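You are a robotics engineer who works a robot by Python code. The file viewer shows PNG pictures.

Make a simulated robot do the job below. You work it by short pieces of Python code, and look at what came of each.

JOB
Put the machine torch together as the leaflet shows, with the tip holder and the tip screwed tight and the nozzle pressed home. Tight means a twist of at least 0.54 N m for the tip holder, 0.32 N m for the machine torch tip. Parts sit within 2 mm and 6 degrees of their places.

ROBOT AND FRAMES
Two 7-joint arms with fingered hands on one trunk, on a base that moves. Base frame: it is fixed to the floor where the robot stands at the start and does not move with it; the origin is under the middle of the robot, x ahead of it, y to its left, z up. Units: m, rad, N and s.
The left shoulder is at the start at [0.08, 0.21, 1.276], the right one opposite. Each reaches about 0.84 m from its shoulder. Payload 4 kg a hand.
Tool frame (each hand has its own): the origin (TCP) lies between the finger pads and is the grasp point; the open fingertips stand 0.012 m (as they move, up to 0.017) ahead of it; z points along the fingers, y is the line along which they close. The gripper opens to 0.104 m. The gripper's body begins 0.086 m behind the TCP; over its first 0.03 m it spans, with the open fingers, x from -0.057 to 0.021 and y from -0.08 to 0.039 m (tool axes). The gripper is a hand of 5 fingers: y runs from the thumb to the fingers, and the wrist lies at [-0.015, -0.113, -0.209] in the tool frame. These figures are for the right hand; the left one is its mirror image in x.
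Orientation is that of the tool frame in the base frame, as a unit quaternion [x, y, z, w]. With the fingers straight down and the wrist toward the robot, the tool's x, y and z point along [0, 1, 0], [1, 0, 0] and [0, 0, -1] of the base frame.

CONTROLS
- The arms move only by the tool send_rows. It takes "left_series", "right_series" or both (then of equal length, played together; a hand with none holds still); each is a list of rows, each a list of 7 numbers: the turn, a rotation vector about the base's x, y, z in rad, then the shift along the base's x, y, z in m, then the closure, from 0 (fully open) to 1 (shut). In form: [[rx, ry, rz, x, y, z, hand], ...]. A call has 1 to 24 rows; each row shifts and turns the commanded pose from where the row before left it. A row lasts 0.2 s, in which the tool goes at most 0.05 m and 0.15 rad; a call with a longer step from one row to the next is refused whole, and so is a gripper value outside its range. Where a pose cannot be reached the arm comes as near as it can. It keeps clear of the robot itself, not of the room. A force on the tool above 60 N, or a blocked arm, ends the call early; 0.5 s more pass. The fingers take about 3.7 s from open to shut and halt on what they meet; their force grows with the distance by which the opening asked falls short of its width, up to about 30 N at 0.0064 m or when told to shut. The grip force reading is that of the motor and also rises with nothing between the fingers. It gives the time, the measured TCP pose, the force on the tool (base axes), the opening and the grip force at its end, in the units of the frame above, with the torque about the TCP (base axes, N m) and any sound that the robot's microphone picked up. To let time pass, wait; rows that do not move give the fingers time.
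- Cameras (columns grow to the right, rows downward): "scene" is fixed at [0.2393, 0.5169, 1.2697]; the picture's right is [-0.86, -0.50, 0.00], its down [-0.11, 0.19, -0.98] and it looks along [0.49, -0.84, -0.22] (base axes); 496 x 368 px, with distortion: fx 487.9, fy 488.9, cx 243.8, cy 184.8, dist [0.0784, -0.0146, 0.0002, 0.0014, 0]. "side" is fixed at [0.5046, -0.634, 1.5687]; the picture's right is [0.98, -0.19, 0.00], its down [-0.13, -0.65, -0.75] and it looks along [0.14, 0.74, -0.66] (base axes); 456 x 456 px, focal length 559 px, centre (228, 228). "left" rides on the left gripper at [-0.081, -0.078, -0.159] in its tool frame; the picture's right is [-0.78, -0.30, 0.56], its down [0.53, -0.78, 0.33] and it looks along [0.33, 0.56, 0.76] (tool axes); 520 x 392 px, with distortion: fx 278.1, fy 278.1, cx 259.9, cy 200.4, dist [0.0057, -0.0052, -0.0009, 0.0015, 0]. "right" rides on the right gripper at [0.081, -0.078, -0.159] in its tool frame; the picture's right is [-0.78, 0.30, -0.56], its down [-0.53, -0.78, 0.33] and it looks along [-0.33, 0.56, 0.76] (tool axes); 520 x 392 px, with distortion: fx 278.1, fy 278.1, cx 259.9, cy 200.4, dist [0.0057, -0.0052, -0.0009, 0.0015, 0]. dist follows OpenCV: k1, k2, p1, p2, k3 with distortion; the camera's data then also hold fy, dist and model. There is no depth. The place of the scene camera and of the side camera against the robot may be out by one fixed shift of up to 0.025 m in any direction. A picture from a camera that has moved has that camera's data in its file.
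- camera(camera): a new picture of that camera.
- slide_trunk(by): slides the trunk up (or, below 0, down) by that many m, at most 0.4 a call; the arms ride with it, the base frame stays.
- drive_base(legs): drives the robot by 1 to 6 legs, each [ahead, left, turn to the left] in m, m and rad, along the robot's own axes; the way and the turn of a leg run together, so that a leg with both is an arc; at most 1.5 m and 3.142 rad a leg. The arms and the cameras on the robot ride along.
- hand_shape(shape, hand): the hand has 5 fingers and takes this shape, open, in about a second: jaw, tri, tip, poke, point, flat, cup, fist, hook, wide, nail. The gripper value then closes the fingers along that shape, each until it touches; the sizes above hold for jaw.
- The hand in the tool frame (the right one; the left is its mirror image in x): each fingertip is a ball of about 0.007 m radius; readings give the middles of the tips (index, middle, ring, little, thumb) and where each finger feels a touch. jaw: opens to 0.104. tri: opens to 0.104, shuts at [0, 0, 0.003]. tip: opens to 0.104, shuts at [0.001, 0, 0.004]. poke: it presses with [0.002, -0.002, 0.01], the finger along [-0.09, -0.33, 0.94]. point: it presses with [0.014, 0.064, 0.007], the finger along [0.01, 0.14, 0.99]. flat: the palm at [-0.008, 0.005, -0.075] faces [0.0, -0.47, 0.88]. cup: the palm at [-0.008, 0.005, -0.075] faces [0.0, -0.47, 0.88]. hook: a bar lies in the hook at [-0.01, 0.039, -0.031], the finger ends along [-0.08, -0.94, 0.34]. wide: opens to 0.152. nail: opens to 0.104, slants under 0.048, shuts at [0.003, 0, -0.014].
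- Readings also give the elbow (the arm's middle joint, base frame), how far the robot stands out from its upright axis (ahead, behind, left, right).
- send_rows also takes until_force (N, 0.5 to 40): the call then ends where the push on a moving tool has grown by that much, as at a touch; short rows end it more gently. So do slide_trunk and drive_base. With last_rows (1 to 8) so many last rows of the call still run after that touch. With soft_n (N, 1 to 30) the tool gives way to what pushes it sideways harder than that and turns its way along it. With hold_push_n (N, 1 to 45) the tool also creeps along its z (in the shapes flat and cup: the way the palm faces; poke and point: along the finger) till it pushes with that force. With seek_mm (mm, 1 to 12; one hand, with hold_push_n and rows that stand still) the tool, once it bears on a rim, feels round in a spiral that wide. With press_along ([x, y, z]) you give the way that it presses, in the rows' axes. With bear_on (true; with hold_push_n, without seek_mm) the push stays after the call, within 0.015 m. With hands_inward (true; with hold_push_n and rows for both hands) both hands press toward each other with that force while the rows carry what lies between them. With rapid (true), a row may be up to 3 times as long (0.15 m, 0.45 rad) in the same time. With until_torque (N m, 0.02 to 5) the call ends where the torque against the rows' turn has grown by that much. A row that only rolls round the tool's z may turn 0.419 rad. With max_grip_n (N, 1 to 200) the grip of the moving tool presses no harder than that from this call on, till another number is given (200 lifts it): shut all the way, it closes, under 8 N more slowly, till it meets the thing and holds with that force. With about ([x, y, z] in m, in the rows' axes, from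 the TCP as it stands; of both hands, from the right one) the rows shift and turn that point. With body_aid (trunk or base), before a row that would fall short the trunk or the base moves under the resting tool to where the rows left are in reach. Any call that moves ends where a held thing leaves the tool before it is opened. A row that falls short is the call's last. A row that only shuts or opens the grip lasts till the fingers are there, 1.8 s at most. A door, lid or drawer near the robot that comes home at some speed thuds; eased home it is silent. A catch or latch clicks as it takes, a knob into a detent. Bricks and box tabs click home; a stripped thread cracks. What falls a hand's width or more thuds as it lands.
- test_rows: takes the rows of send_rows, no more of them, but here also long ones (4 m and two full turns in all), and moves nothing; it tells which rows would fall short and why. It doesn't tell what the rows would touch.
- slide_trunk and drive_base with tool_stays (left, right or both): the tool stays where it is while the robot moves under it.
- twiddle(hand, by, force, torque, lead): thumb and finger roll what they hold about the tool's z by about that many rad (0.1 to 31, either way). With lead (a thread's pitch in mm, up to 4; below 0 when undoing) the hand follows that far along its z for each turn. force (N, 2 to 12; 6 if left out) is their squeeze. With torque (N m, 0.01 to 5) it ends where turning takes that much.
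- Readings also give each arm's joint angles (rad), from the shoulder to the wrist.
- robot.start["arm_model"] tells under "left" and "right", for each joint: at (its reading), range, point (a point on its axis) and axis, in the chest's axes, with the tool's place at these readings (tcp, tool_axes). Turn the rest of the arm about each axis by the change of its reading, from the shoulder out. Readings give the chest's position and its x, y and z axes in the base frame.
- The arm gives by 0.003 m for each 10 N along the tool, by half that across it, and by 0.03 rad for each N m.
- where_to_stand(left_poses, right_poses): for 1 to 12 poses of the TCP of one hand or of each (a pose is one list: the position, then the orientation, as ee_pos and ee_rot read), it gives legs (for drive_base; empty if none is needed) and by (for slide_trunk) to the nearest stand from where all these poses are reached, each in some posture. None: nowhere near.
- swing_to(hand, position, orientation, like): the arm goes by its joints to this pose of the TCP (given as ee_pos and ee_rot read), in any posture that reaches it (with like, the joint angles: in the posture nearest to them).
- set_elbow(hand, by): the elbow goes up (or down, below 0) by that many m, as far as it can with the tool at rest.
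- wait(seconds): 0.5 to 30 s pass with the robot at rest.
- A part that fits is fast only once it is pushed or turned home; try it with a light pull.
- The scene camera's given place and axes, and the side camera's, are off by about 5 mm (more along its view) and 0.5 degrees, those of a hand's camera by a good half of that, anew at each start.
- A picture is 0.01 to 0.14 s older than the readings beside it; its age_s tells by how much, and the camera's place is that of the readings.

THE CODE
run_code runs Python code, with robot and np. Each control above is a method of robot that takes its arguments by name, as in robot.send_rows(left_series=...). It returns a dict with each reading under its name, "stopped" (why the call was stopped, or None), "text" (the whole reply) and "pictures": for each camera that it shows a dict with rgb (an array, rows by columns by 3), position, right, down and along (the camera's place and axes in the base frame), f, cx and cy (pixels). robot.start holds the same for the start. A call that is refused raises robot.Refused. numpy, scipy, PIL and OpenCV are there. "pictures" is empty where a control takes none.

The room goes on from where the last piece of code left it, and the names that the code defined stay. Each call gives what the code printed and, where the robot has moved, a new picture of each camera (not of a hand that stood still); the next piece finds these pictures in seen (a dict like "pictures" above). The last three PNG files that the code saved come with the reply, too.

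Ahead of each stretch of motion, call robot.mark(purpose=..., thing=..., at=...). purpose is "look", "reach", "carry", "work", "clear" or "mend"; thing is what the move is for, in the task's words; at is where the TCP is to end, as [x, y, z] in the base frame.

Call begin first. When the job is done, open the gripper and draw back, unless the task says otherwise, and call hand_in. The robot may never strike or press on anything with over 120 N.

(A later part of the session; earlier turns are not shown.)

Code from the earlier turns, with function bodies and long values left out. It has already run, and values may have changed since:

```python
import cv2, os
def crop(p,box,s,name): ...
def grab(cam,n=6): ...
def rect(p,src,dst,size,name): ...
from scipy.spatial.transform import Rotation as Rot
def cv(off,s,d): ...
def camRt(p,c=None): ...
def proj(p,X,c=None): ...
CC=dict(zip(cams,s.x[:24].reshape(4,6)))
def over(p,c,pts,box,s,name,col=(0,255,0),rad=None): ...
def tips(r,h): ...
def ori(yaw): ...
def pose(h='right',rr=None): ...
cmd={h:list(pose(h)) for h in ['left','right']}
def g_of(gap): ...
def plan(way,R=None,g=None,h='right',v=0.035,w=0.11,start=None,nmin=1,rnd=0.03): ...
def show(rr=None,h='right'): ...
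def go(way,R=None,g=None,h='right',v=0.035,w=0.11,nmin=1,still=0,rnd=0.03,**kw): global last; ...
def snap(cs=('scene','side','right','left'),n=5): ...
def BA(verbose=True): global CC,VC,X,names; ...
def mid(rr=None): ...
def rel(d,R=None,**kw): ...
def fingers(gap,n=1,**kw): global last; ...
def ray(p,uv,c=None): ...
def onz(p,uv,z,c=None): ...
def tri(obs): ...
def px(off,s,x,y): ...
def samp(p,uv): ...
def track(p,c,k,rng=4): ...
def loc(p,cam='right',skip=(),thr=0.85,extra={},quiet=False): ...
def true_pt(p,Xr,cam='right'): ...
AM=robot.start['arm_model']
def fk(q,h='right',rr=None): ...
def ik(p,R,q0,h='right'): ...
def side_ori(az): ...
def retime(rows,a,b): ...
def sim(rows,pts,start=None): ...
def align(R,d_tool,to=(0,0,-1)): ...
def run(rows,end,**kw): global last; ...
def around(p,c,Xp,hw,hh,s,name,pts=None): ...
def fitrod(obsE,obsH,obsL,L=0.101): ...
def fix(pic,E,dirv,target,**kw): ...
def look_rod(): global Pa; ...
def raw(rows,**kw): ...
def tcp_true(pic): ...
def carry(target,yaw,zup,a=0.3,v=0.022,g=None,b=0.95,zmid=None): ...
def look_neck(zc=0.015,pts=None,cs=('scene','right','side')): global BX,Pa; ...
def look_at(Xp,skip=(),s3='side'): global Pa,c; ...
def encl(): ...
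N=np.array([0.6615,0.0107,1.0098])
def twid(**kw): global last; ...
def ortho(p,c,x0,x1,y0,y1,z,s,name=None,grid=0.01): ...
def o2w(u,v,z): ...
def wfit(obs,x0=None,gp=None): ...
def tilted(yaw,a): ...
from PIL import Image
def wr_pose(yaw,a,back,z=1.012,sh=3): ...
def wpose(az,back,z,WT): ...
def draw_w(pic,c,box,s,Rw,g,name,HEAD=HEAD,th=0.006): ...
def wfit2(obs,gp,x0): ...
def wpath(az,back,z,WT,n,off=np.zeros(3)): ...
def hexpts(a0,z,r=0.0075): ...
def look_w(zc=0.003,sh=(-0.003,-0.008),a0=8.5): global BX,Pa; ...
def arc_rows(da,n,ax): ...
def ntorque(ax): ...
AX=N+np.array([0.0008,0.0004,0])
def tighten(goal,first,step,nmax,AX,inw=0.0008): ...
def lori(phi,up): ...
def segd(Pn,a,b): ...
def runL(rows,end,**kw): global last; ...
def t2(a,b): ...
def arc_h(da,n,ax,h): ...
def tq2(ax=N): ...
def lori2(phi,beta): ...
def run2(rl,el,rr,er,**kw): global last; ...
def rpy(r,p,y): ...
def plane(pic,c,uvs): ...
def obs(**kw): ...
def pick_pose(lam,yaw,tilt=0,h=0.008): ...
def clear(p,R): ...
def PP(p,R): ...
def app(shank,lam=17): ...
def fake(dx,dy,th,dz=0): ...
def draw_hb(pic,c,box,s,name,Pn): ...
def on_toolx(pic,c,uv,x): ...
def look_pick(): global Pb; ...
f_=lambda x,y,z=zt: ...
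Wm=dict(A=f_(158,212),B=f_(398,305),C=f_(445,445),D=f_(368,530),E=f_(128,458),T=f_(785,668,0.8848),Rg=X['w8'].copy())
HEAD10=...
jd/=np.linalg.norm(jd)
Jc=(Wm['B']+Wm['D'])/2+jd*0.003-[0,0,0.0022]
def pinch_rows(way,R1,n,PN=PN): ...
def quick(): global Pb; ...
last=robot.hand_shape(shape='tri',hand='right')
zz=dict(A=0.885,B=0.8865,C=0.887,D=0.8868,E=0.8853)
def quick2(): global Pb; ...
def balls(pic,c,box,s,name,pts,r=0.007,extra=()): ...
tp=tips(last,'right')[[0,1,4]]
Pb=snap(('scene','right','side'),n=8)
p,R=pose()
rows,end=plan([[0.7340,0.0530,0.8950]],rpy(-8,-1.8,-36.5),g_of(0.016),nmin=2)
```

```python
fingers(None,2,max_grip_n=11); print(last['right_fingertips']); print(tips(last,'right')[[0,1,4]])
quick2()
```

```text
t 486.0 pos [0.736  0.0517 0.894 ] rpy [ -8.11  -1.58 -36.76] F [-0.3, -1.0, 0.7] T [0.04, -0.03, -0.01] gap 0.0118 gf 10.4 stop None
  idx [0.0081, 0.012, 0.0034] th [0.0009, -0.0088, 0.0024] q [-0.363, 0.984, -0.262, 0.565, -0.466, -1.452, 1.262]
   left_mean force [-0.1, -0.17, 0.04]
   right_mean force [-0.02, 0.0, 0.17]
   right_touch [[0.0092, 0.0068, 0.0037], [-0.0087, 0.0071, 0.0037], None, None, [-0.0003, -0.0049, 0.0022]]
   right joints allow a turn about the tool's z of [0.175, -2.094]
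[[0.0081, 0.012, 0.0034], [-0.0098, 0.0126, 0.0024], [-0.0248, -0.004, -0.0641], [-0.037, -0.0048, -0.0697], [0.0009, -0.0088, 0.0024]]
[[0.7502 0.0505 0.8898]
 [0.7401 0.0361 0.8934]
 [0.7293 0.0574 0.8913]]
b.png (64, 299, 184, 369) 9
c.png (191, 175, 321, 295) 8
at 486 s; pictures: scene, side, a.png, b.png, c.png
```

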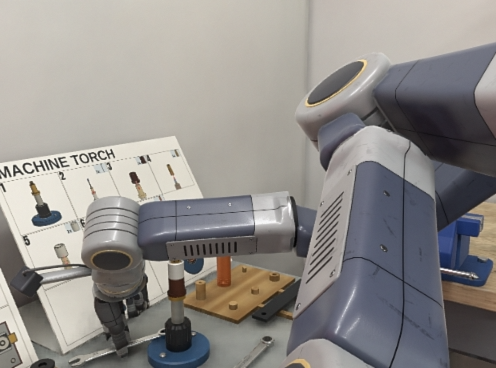

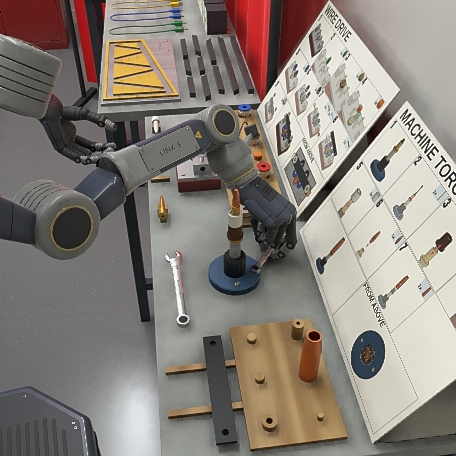

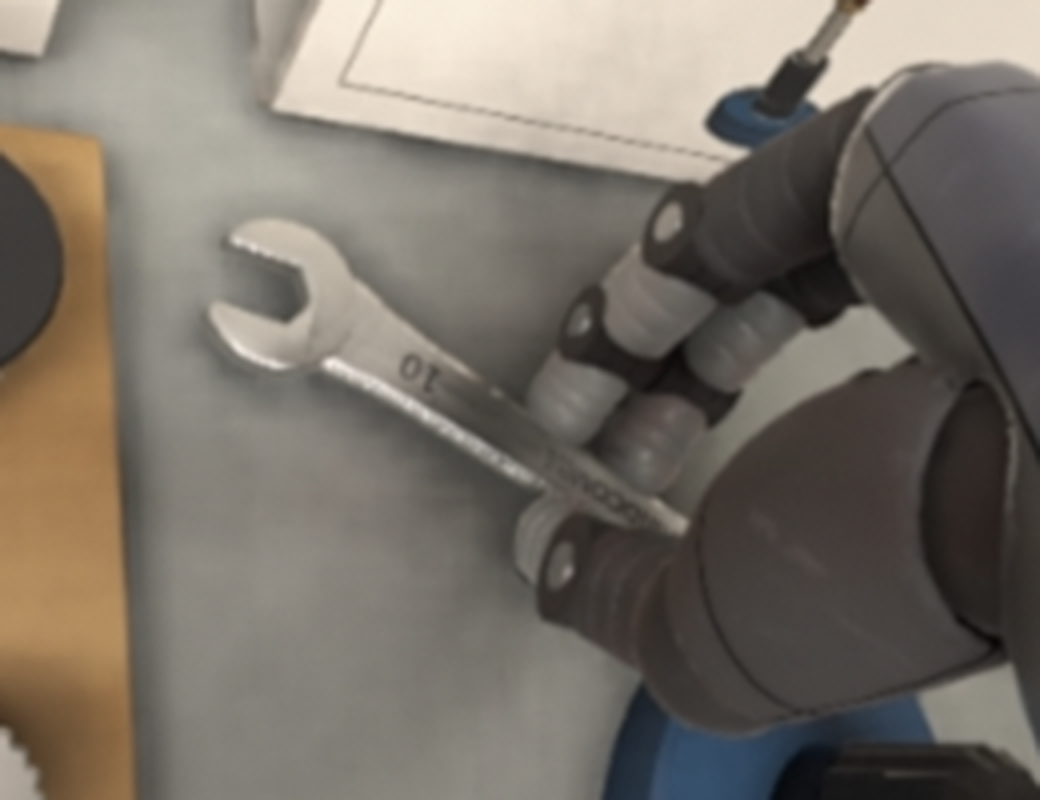

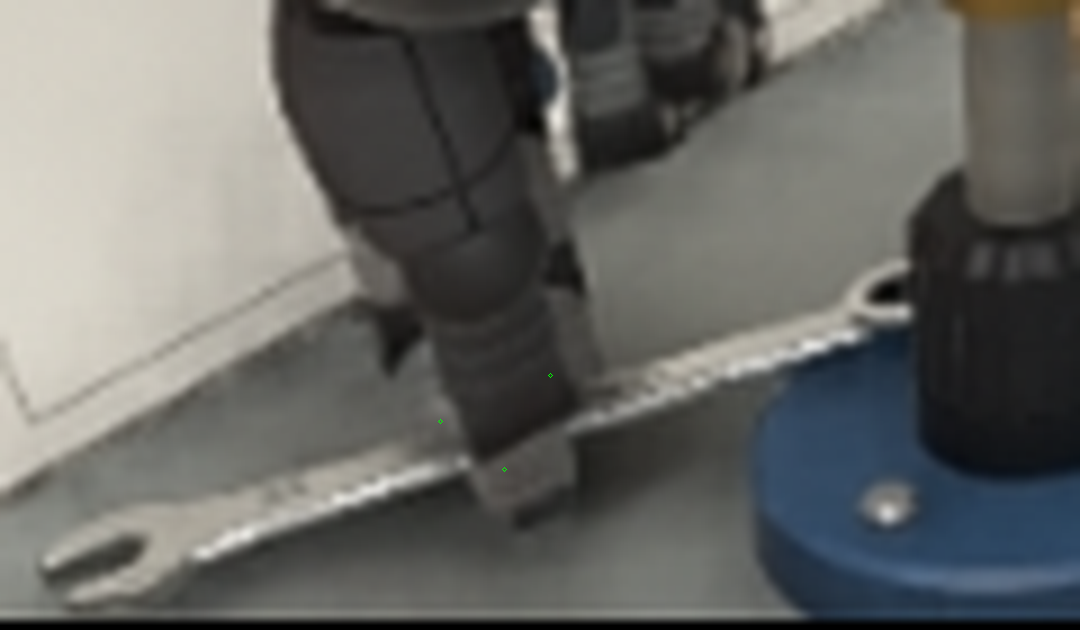

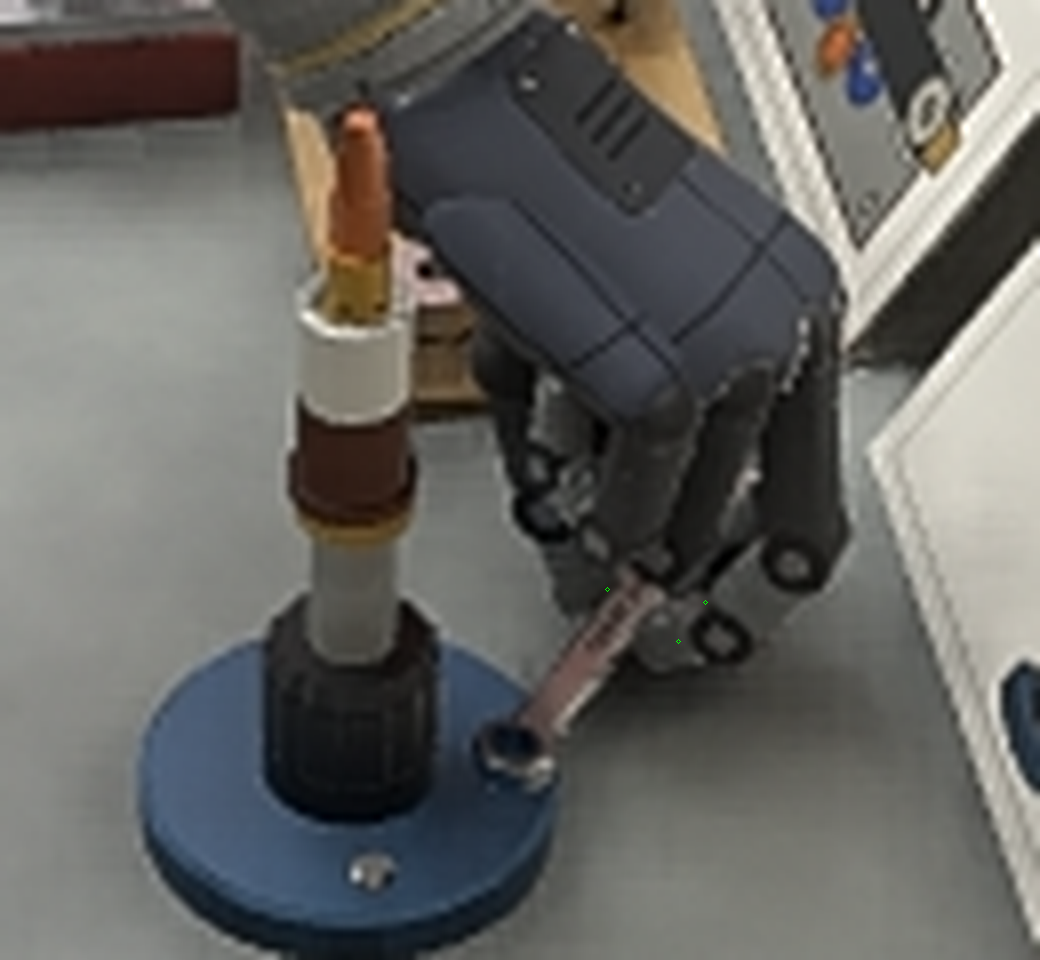

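```python
o1={k:px((110,130),4,*v) for k,v in dict(A=(226,239),B=(300,263),C=(308,296),D=(284,322),E=(211,302)).items()}
o_s={'Rg':px((64,299),9,896,290),'A':px((64,299),9,43,570),'E':px((64,299),9,62,598),'C':px((64,299),9,145,540)}
o_d={'Rg':px((191,175),8,513,742)}
p,RR=pose()
for k in 'ACE': print(k,tri([(Pb['scene'],o_s[k],CC['scene']),(Pb['right'],o1[k],CC['right'])]))
gp=p+RR.apply([-0.004,0.001,0.0025])
Rw,J,g=wfit2([(Pb['right'],CC['right'],o1),(Pb['scene'],CC['scene'],o_s),(Pb['side'],CC['side'],o_d)],gp,[0,0,-0.6])
print(RR.inv().apply(Rw.apply([0,0,1])),RR.inv().apply(J-p),RR.inv().apply(Rw.apply(jd)))
Rw,J,g=wfit2([(Pb['right'],CC['right'],o1)],gp,[0,0,-0.6])
print(RR.inv().apply(Rw.apply([0,0,1])),RR.inv().apply(J-p),RR.inv().apply(Rw.apply(jd)))
print(AX,N)
```

```text
A (array([0.7816, 0.1056, 0.8838]), array([-1.53,  0.7 ,  0.74,  0.29]))
C (array([0.7722, 0.0938, 0.8849]), array([-1.32,  0.85,  0.75,  0.21]))
E (array([0.7714, 0.11  , 0.885 ]), array([-1.18,  0.56,  0.57,  0.22]))
[ 1.4 -1.3  0.3  0.4  2.   3.1  0.7  0.9  1.  -0.8 -2.   1.  -3.5  1.3 -2.2  2.1 -1.9  1.6  1.4 -1.   0.1  0.4 -0.5]
grip pt [0.7345 0.0484 0.8911] jaw [0.7738 0.0994 0.8824] az 66.8781596248779 normal [0.0443 0.1145 0.9924]
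[-0.0229 -0.0056 -0.9997] [0.0618 0.0014 0.0029] [ 0.9712 -0.2373 -0.0209]
[ 0.4 -0.1 -0.6 -0.5  1.   1.5 -0.6 -0.4 -0.2 -0.3  1.2 -0.3  0.3]
grip pt [0.7366 0.047  0.8928] jaw [0.7756 0.0963 0.8768] az 66.5592670434007 normal [0.0423 0.2586 0.9651]
[ 0.0936 -0.0942 -0.9911] [0.0613 0.0046 0.0088] [ 0.9667 -0.2297  0.1131]
[0.6623 0.0111 1.0098] [0.6615 0.0107 1.0098]
at 486 s; pictures: none, as the robot has not moved
```

```python
WT=dict(n=np.array([-0.01,-0.015,-1.]),J=np.array([0.0618,0.0020,0.0035]),d=np.array([0.9712,-0.2373,-0.006]))
WT['n']/=np.linalg.norm(WT['n'])
pe,Re=wpose(106.5,0.024,1.044,WT); print(pe,Re.as_quat())
rows,end=plan([[0.739,0.052,0.925],[0.742,0.035,1.02],[0.722,-0.045,1.052],[0.69,-0.078,1.05],pe],Re,v=0.025,rnd=0.04)
print(len(rows))
wp=np.array([[x,y,0.003] for x in np.linspace(-0.072,0.072,13) for y in (-0.008,0.008)])
S=sim(rows,wp); print('wrench clr',np.round(np.linalg.norm(S[:,:,:2]-N[:2],axis=2).min(1),3))
p,R=cmd['right']; cl=[]
for r_ in rows:
    R=Rot.from_rotvec(r_[:3])*R; p=p+r_[3:6]; a,b=clear(p,R); cl.append((a.min(),b.min()))
print(np.round(cl,3).T)
t=robot.test_rows(right_series=rows); print(t['text'])
p1,R1=wpose(106.5,0.0,1.044,WT); p2,R2=wpose(80,0.0,1.044,WT)
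p0,R0_=cmd['right']
def longrow(a,b): return list(map(float,np.r_[(b[1]*a[1].inv()).as_rotvec(),b[0]-a[0],1.]))
print(robot.test_rows(right_series=rows+[longrow((pe,Re),(p1,R1)),longrow((p1,R1),(p2,R2))])['text'])
print([j['range'] for j in robot.start['arm_model']['right']['joints']] if 'joints' in robot.start['arm_model']['right'] else robot.start['arm_model']['right'].keys())
```

```text
[ 0.6694 -0.0741  1.0481] [ 0.6898  0.724  -0.0089 -0.0016]
15
wrench clr [0.029 0.033 0.038 0.044 0.05  0.055 0.061 0.064 0.064 0.06  0.052 0.038 0.025 0.016 0.014]
[[0.021 0.021 0.017 0.012 0.014 0.025 0.028 0.012 0.004 0.014 0.031 0.047 0.06  0.066 0.069]
 [0.042 0.046 0.052 0.06  0.069 0.078 0.089 0.098 0.106 0.114 0.123 0.133 0.143 0.154 0.161]]
every row is in reach
right fingertips at the last pose, as now bent (base frame): [[0.681, -0.066, 1.045], [0.682, -0.083, 1.045], [0.668, -0.099, 1.113], [0.668, -0.111, 1.119], [0.66, -0.074, 1.046]]
every row is in reach
right fingertips at the last pose, as now bent (base frame): [[0.649, -0.043, 1.045], [0.643, -0.059, 1.045], [0.623, -0.067, 1.113], [0.617, -0.078, 1.119], [0.626, -0.041, 1.046]]
dict_keys(['at', 'range', 'point', 'axis', 'slides', 'tcp', 'tool_axes'])
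at 486 s; pictures: scene, side
```

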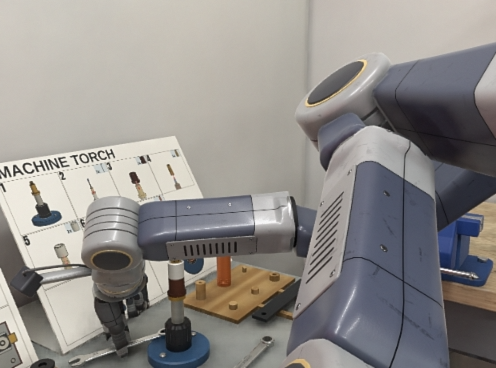

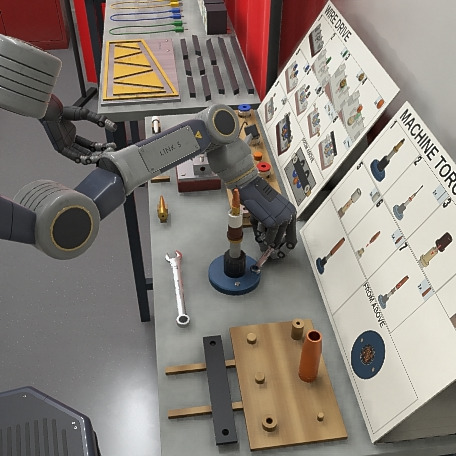

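```python
rows,end=plan([[0.740,0.053,0.925],[0.750,0.052,1.045],[0.738,-0.035,1.068],[0.695,-0.081,1.055],pe],Re,v=0.025,rnd=0.04)
S=sim(rows,wp); wc=np.linalg.norm(S[:,:,:2]-N[:2],axis=2).min(1); print('wrench clr',np.round(wc,3))
p,R=cmd['right']; cl=[]
for r_ in rows:
    R=Rot.from_rotvec(r_[:3])*R; p=p+r_[3:6]; a,b=clear(p,R); cl.append((a.min(),b.min()))
print(np.round(cl,3).T)
assert np.min(cl)>0.012
robot.mark(purpose='carry',thing='10 mm wrench to the tip',at=list(map(float,pe)))
run(rows,end); print(last['right_fingertips'])
look_w(0.033,sh=(0.003,-0.010))
```

```text
wrench clr [0.029 0.033 0.037 0.041 0.046 0.052 0.057 0.064 0.07  0.074 0.072 0.065 0.052 0.037 0.026 0.017 0.014]
[[0.022 0.023 0.022 0.02  0.024 0.035 0.049 0.045 0.03  0.02  0.022 0.032 0.043 0.055 0.064 0.067 0.069]
 [0.041 0.045 0.051 0.058 0.066 0.075 0.084 0.094 0.102 0.106 0.112 0.119 0.127 0.136 0.146 0.155 0.161]]
t 490.5 pos [ 0.6683 -0.0739  1.0459] rpy [-0.62  1.15  2.91] F [0.2, 0.6, 0.1] T [0.01, -0.03, 0.0] gap 0.0108 gf 11.0 stop None
  idx [0.0081, 0.012, 0.0034] th [0.0002, -0.0105, 0.0021] q [0.056, 0.702, -0.12, 1.658, -0.002, -1.731, 0.113]
   right_touch [[0.0089, 0.0074, 0.0029], [-0.0085, 0.0068, 0.003], None, None, [0.0001, -0.005, 0.0021]]
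   right joints allow a turn about the tool's z of [1.745, -2.269]
[[0.0081, 0.012, 0.0034], [-0.0084, 0.0116, 0.0045], [-0.0245, -0.0039, -0.0666], [-0.0369, -0.0052, -0.0711], [0.0002, -0.0105, 0.0021]]
loc right [ 0.0004 -0.0008  0.0003  0.0002  0.0001  0.0001] {'sm': [0.0, 0.0]}
tcp [ 0.6683 -0.0743  1.046 ] cmd [ 0.6694 -0.0741  1.0481]
a.png (106, 153, 206, 233) 11
b.png (141, 217, 213, 273) 15
at 491 s; pictures: scene, right, side, a.png, b.png
```

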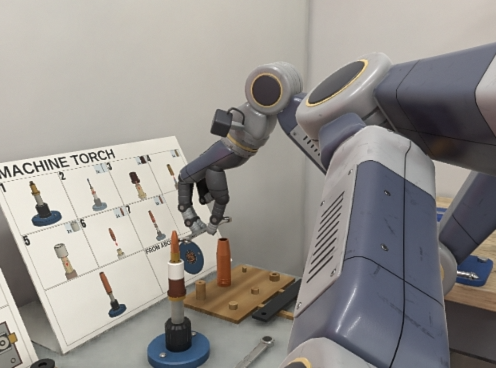

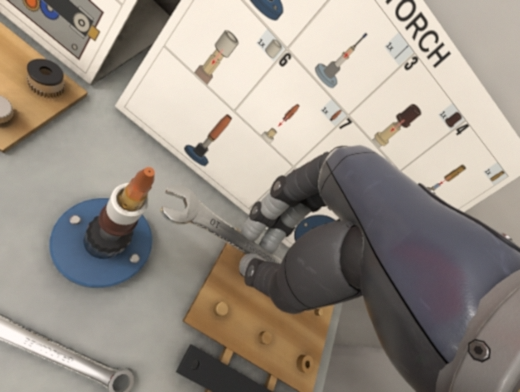

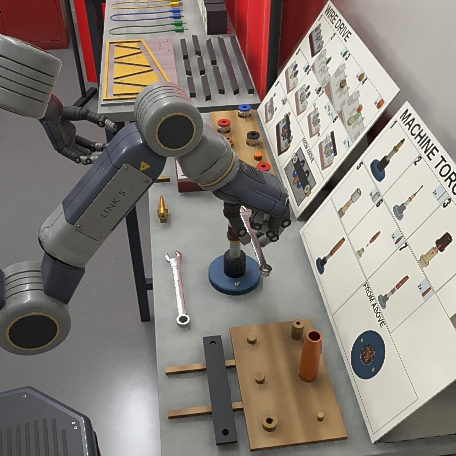

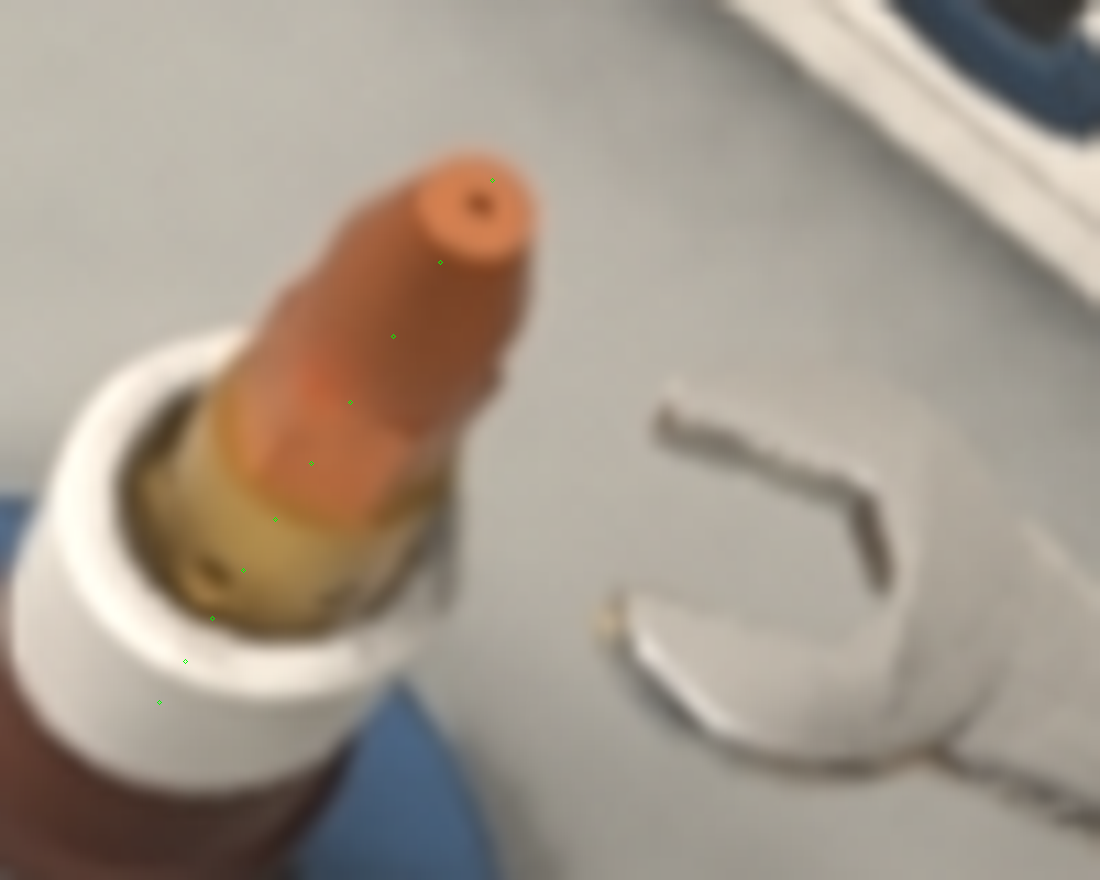

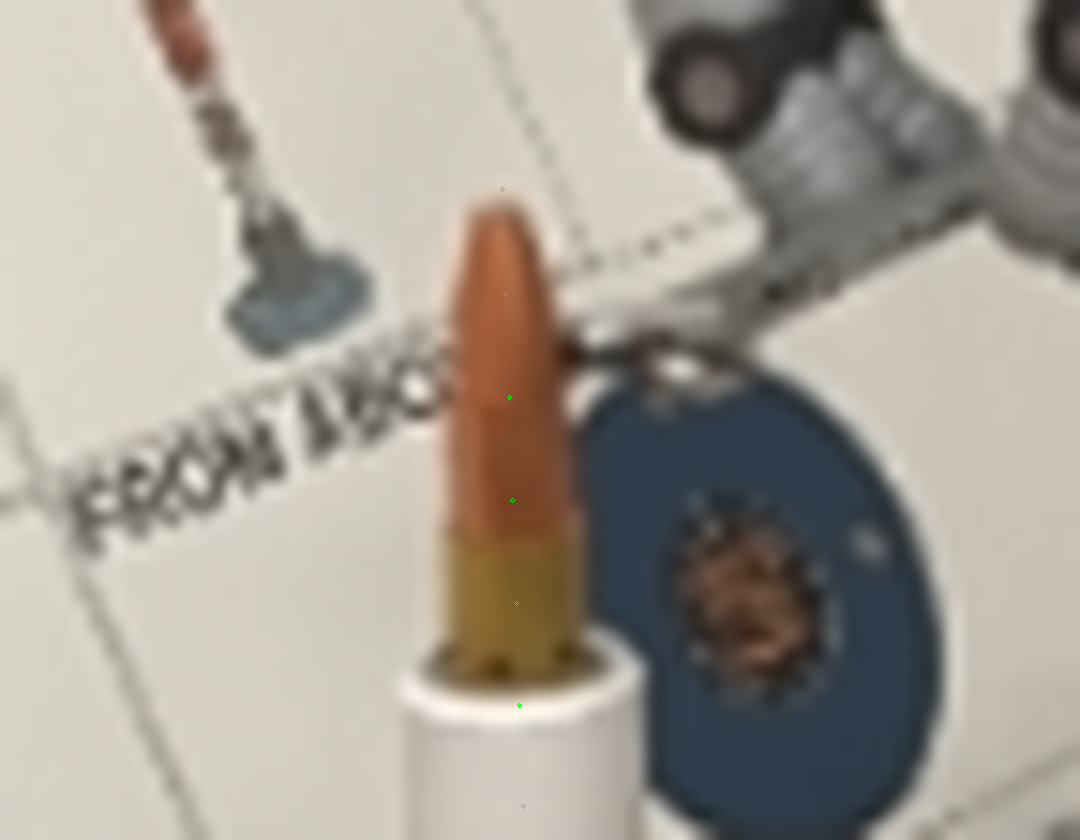

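```python
print(AM['right']['range'])
Pa=snap(('scene','right','side'),n=8); Pa['right']['c']=CC['right']
def wr_world(WT,p,R):
    n=R.apply(WT['n']); d=R.apply(WT['d']); Rw=Rot.align_vectors([n,d],[[0,0,1],jd])[0]; J=p+R.apply(WT['J'])
    return Rw,J
def ov(pic,c,box,s,name,lines,gain=1.0,off=0):
    im=np.array(Image.fromarray(pic['rgb']).crop(box).resize(((box[2]-box[0])*s,(box[3]-box[1])*s),Image.BICUBIC))
    im=np.clip((im.astype(float)-off)*gain,0,255).astype(np.uint8)
    for L,col in lines: cv2.polylines(im,[((proj(pic,np.array(L),c)+.5-box[:2])*s).astype(np.int32)],True,col,1)
    Image.fromarray(im).save(name)
def wlines(WT,dp=0):
    p,R=pose(); Rw,J=wr_world(WT,p+dp,R); print('jaw',J,'J-N',J-N)
    return [(Rw.apply(HEAD10-Jc)+J,(0,200,0)),(Rw.apply(HEAD10-[0,0,0.0043]-Jc)+J,(255,0,0))]
hx=lambda a0:[(hexpts(a0,1.0372,0.00577),(0,0,255)),(hexpts(a0,1.050,0.00577),(0,255,255))]
L=wlines(WT)+hx(46.5)
ov(Pa['right'],CC['right'],(106,153,206,233),11,'a.png',L,1.3,30)
ov(Pa['scene'],CC['scene'],(160,205,240,260),14,'b.png',L)
ov(Pa['side'],CC['side'],(220,190,300,285),10,'c.png',L)
print(onz(Pa['right'],px((106,153),11,478,204),1.068,CC['right']), tri([(Pa['right'],px((106,153),11,478,204),CC['right']),(Pa['scene'],px((141,217),15,498,208),CC['scene'])]))
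```

```text
[[-1.8675, 1.8675], [-1.15192, 2.16421], [-2.56563, 2.56563], [0.03491, 2.56563], [-2.86234, 2.86234], [-2.00713, 2.00713], [-3.00197, 3.00197]]
jaw [ 0.6671 -0.0121  1.0417] J-N [ 0.0056 -0.0228  0.0319]
[[0.661 0.011 1.068]] (array([0.6611, 0.0111, 1.068 ]), array([ 0.03, -0.16,  0.4 ,  0.19]))
at 491 s; pictures: a.png, b.png, c.png
```

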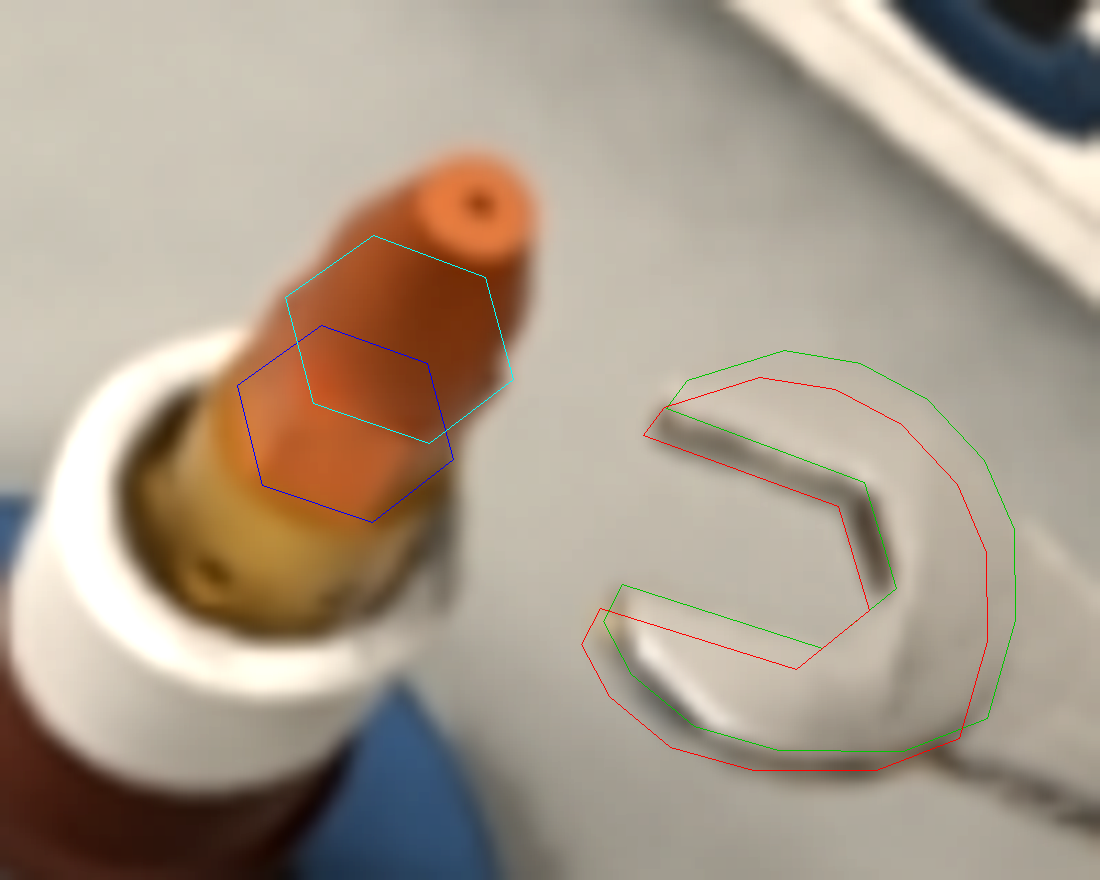

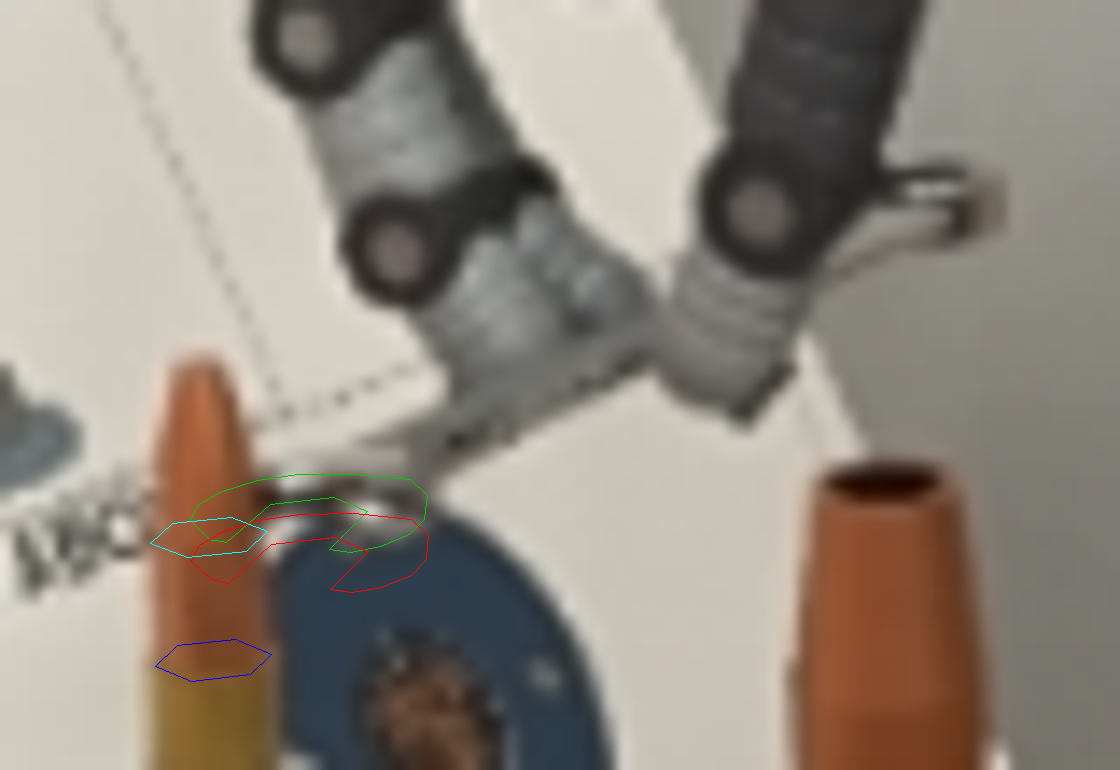

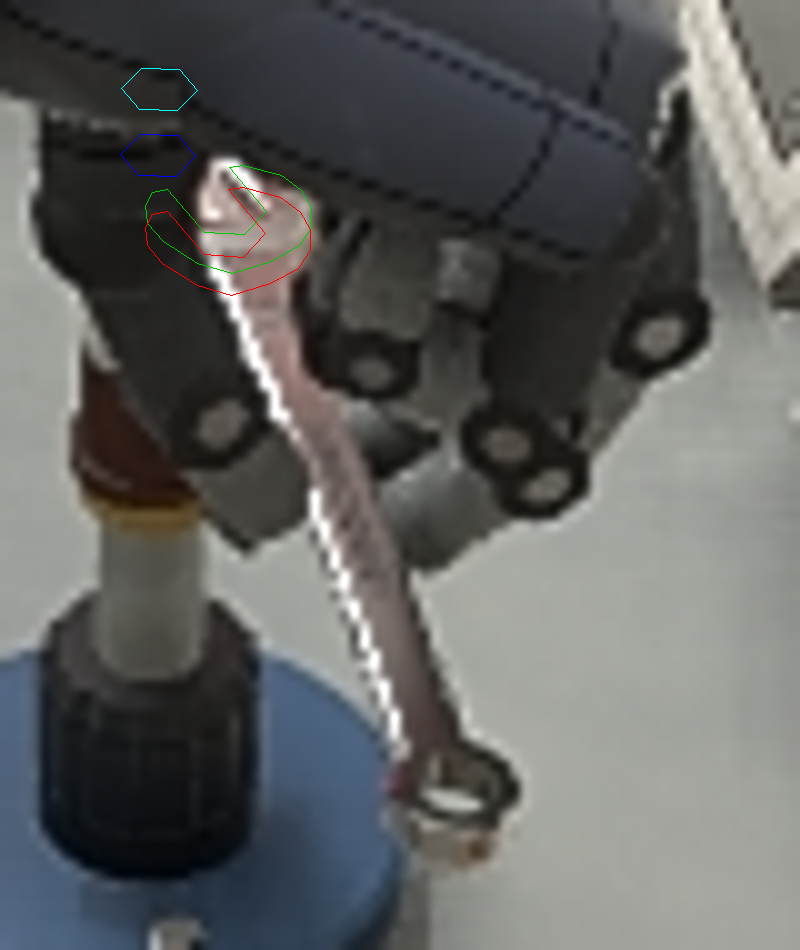

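```python
o1={k:px((106,153),11,*v) for k,v in dict(A=(672,405),B=(870,487),C=(897,580),E=(628,595)).items()}
o_s={'Rg':px((160,205),14,928,186)}; o_d={'Rg':px((220,190),10,455,785)}
p,RR=pose()
rg=tri([(Pa['scene'],o_s['Rg'],CC['scene']),(Pa['side'],o_d['Rg'],CC['side'])]); print(rg,RR.inv().apply(rg[0]-p))
WT['J']=np.array([0.0618,0.0003,0.0008])
L=wlines(WT)+hx(46.5)
Rw,J=wr_world(WT,p,RR); print('model ring',Rw.apply(Wm['Rg']-Jc)+J)
ov(Pa['right'],CC['right'],(106,153,206,233),11,'a.png',L,1.3,30)
ov(Pa['scene'],CC['scene'],(160,205,240,260),14,'b.png',L)
ov(Pa['side'],CC['side'],(220,190,300,285),10,'c.png',L)
```

```text
(array([ 0.6715, -0.1368,  1.0453]), array([ 0.04,  0.02,  0.02, -0.02])) [-0.0629  0.      0.0013]
jaw [ 0.6654 -0.0122  1.0444] J-N [ 0.0039 -0.0229  0.0346]
model ring [ 0.6675 -0.1371  1.0514]
at 491 s; pictures: a.png, b.png, c.png
```

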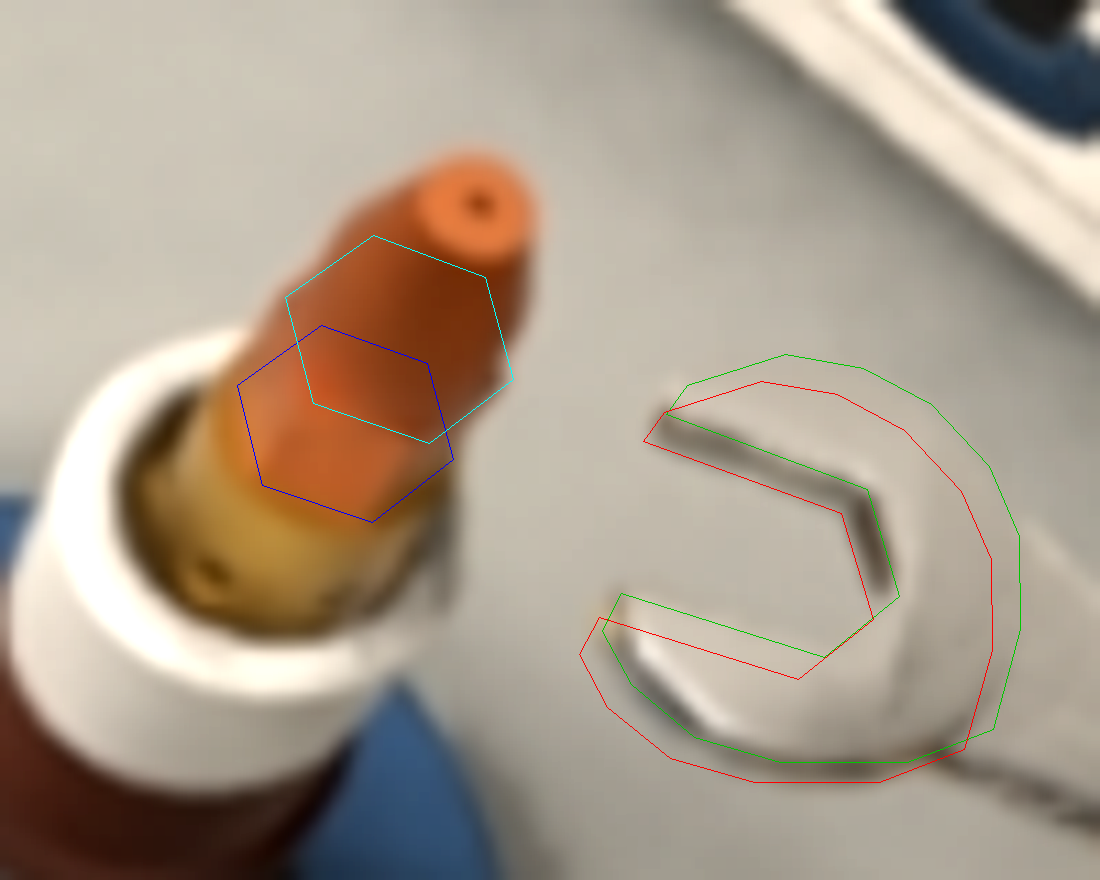

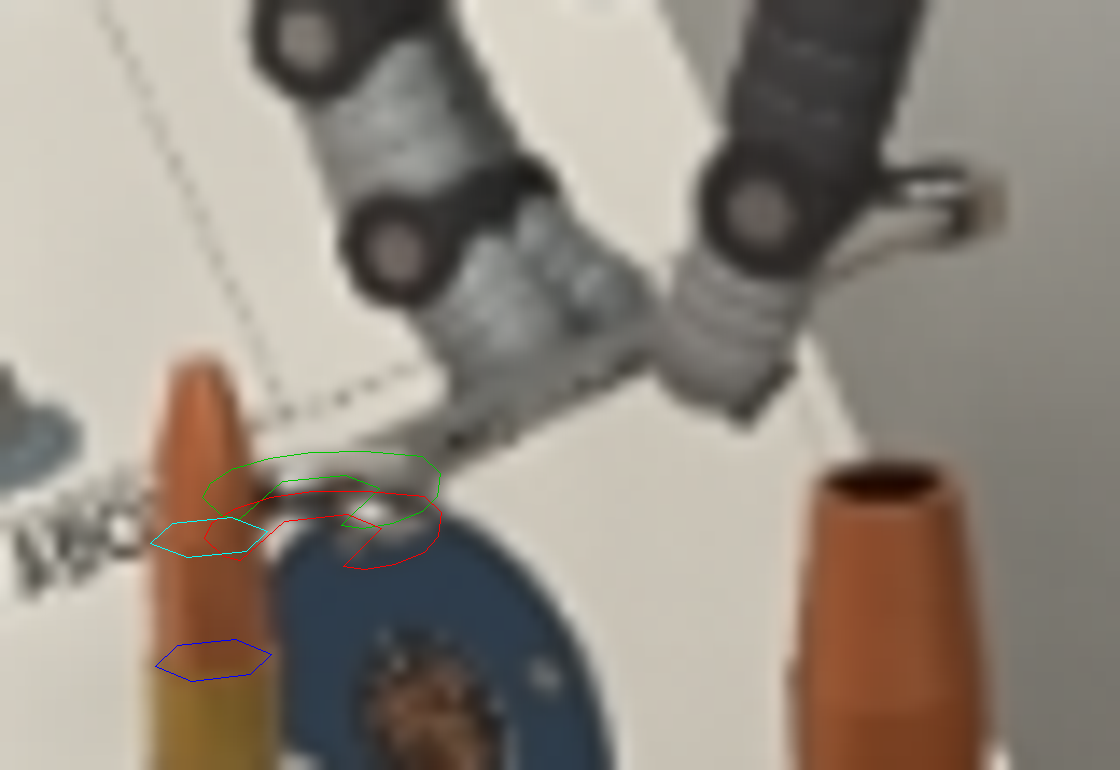

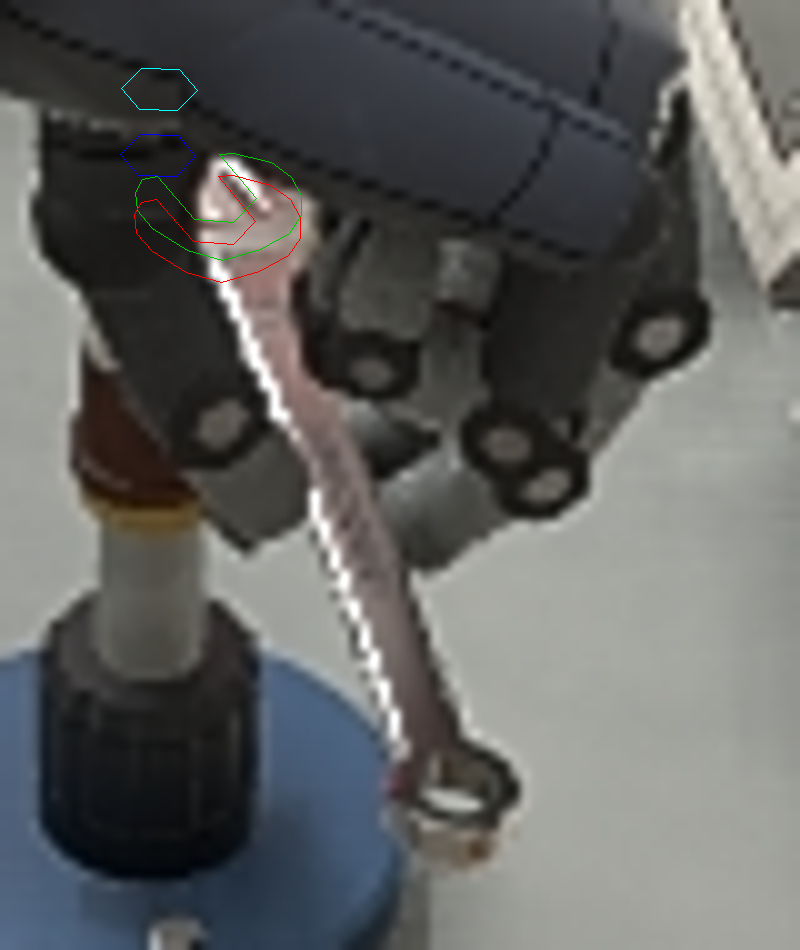

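```python
WT=dict(n=np.array([-0.036,-0.015,-1.]),J=np.array([0.0617,0.0006,0.0010]),d=np.array([0.9695,-0.244,-0.031]))
WT['n']/=np.linalg.norm(WT['n']); WT['d']/=np.linalg.norm(WT['d'])
OFF=np.array([-0.0005,0.0003,0.0005])
robot.mark(purpose='work',thing='tighten the tip with the 10 mm wrench',at=list(map(float,wpose(106.5,0,1.044,WT)[0])))
rows,end=wpath(106.5,0.0135,1.0438,WT,3,OFF)
run(rows,end,until_force=3)
def lw(a0=46.5):
    global Pa
    Pa=snap(('scene','right','side'),n=4); Pa['right']['c']=CC['right']
    L=wlines(WT)+hx(a0)
    u=proj(Pa['right'],N+[0,0,0.037],CC['right'])[0].astype(int); box=(u[0]-40,u[1]-36,u[0]+50,u[1]+36); print(box)
    ov(Pa['right'],CC['right'],box,12,'a.png',L,1.3,30)
    ov(Pa['scene'],CC['scene'],(160,205,240,260),14,'b.png',L)
    ov(Pa['right'],CC['right'],(120,150,310,290),6,'c.png',[],1.3,30)
    p,R=pose(); Rw,J=wr_world(WT,p,R); d=R.apply(WT['d']); e=J-(N+[-0.0005,0.0003,0]); print('az %.1f along %.4f lateral(left+) %.4f'%(np.degrees(np.arctan2(d[1],d[0])),e[:2]@d[:2],np.cross(d,e)[2]))
lw()
```

```text
t 491.6 pos [ 0.6669 -0.0654  1.047 ] rpy [-2.17  0.93  2.25] F [0.5, 0.0, 0.1] T [-0.01, 0.01, 0.0] gap 0.0108 gf 11.4 stop None
  idx [0.0081, 0.012, 0.0034] th [0.0002, -0.0105, 0.0021] q [0.031, 0.702, -0.143, 1.658, -0.042, -1.737, 0.143]
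   right_touch [[0.0085, 0.007, 0.0034], [-0.0086, 0.0072, 0.0023], None, None, [0.0, -0.0053, 0.002]]
   right joints allow a turn about the tool's z of [1.571, -2.443]
jaw [ 0.665  -0.0038  1.0437] J-N [ 0.0035 -0.0145  0.0339]
(np.int64(115), np.int64(157), np.int64(205), np.int64(229))
az 106.4 along -0.0153 lateral(left+) 0.0003
at 492 s; pictures: scene, right, side, a.png, b.png, c.png
```

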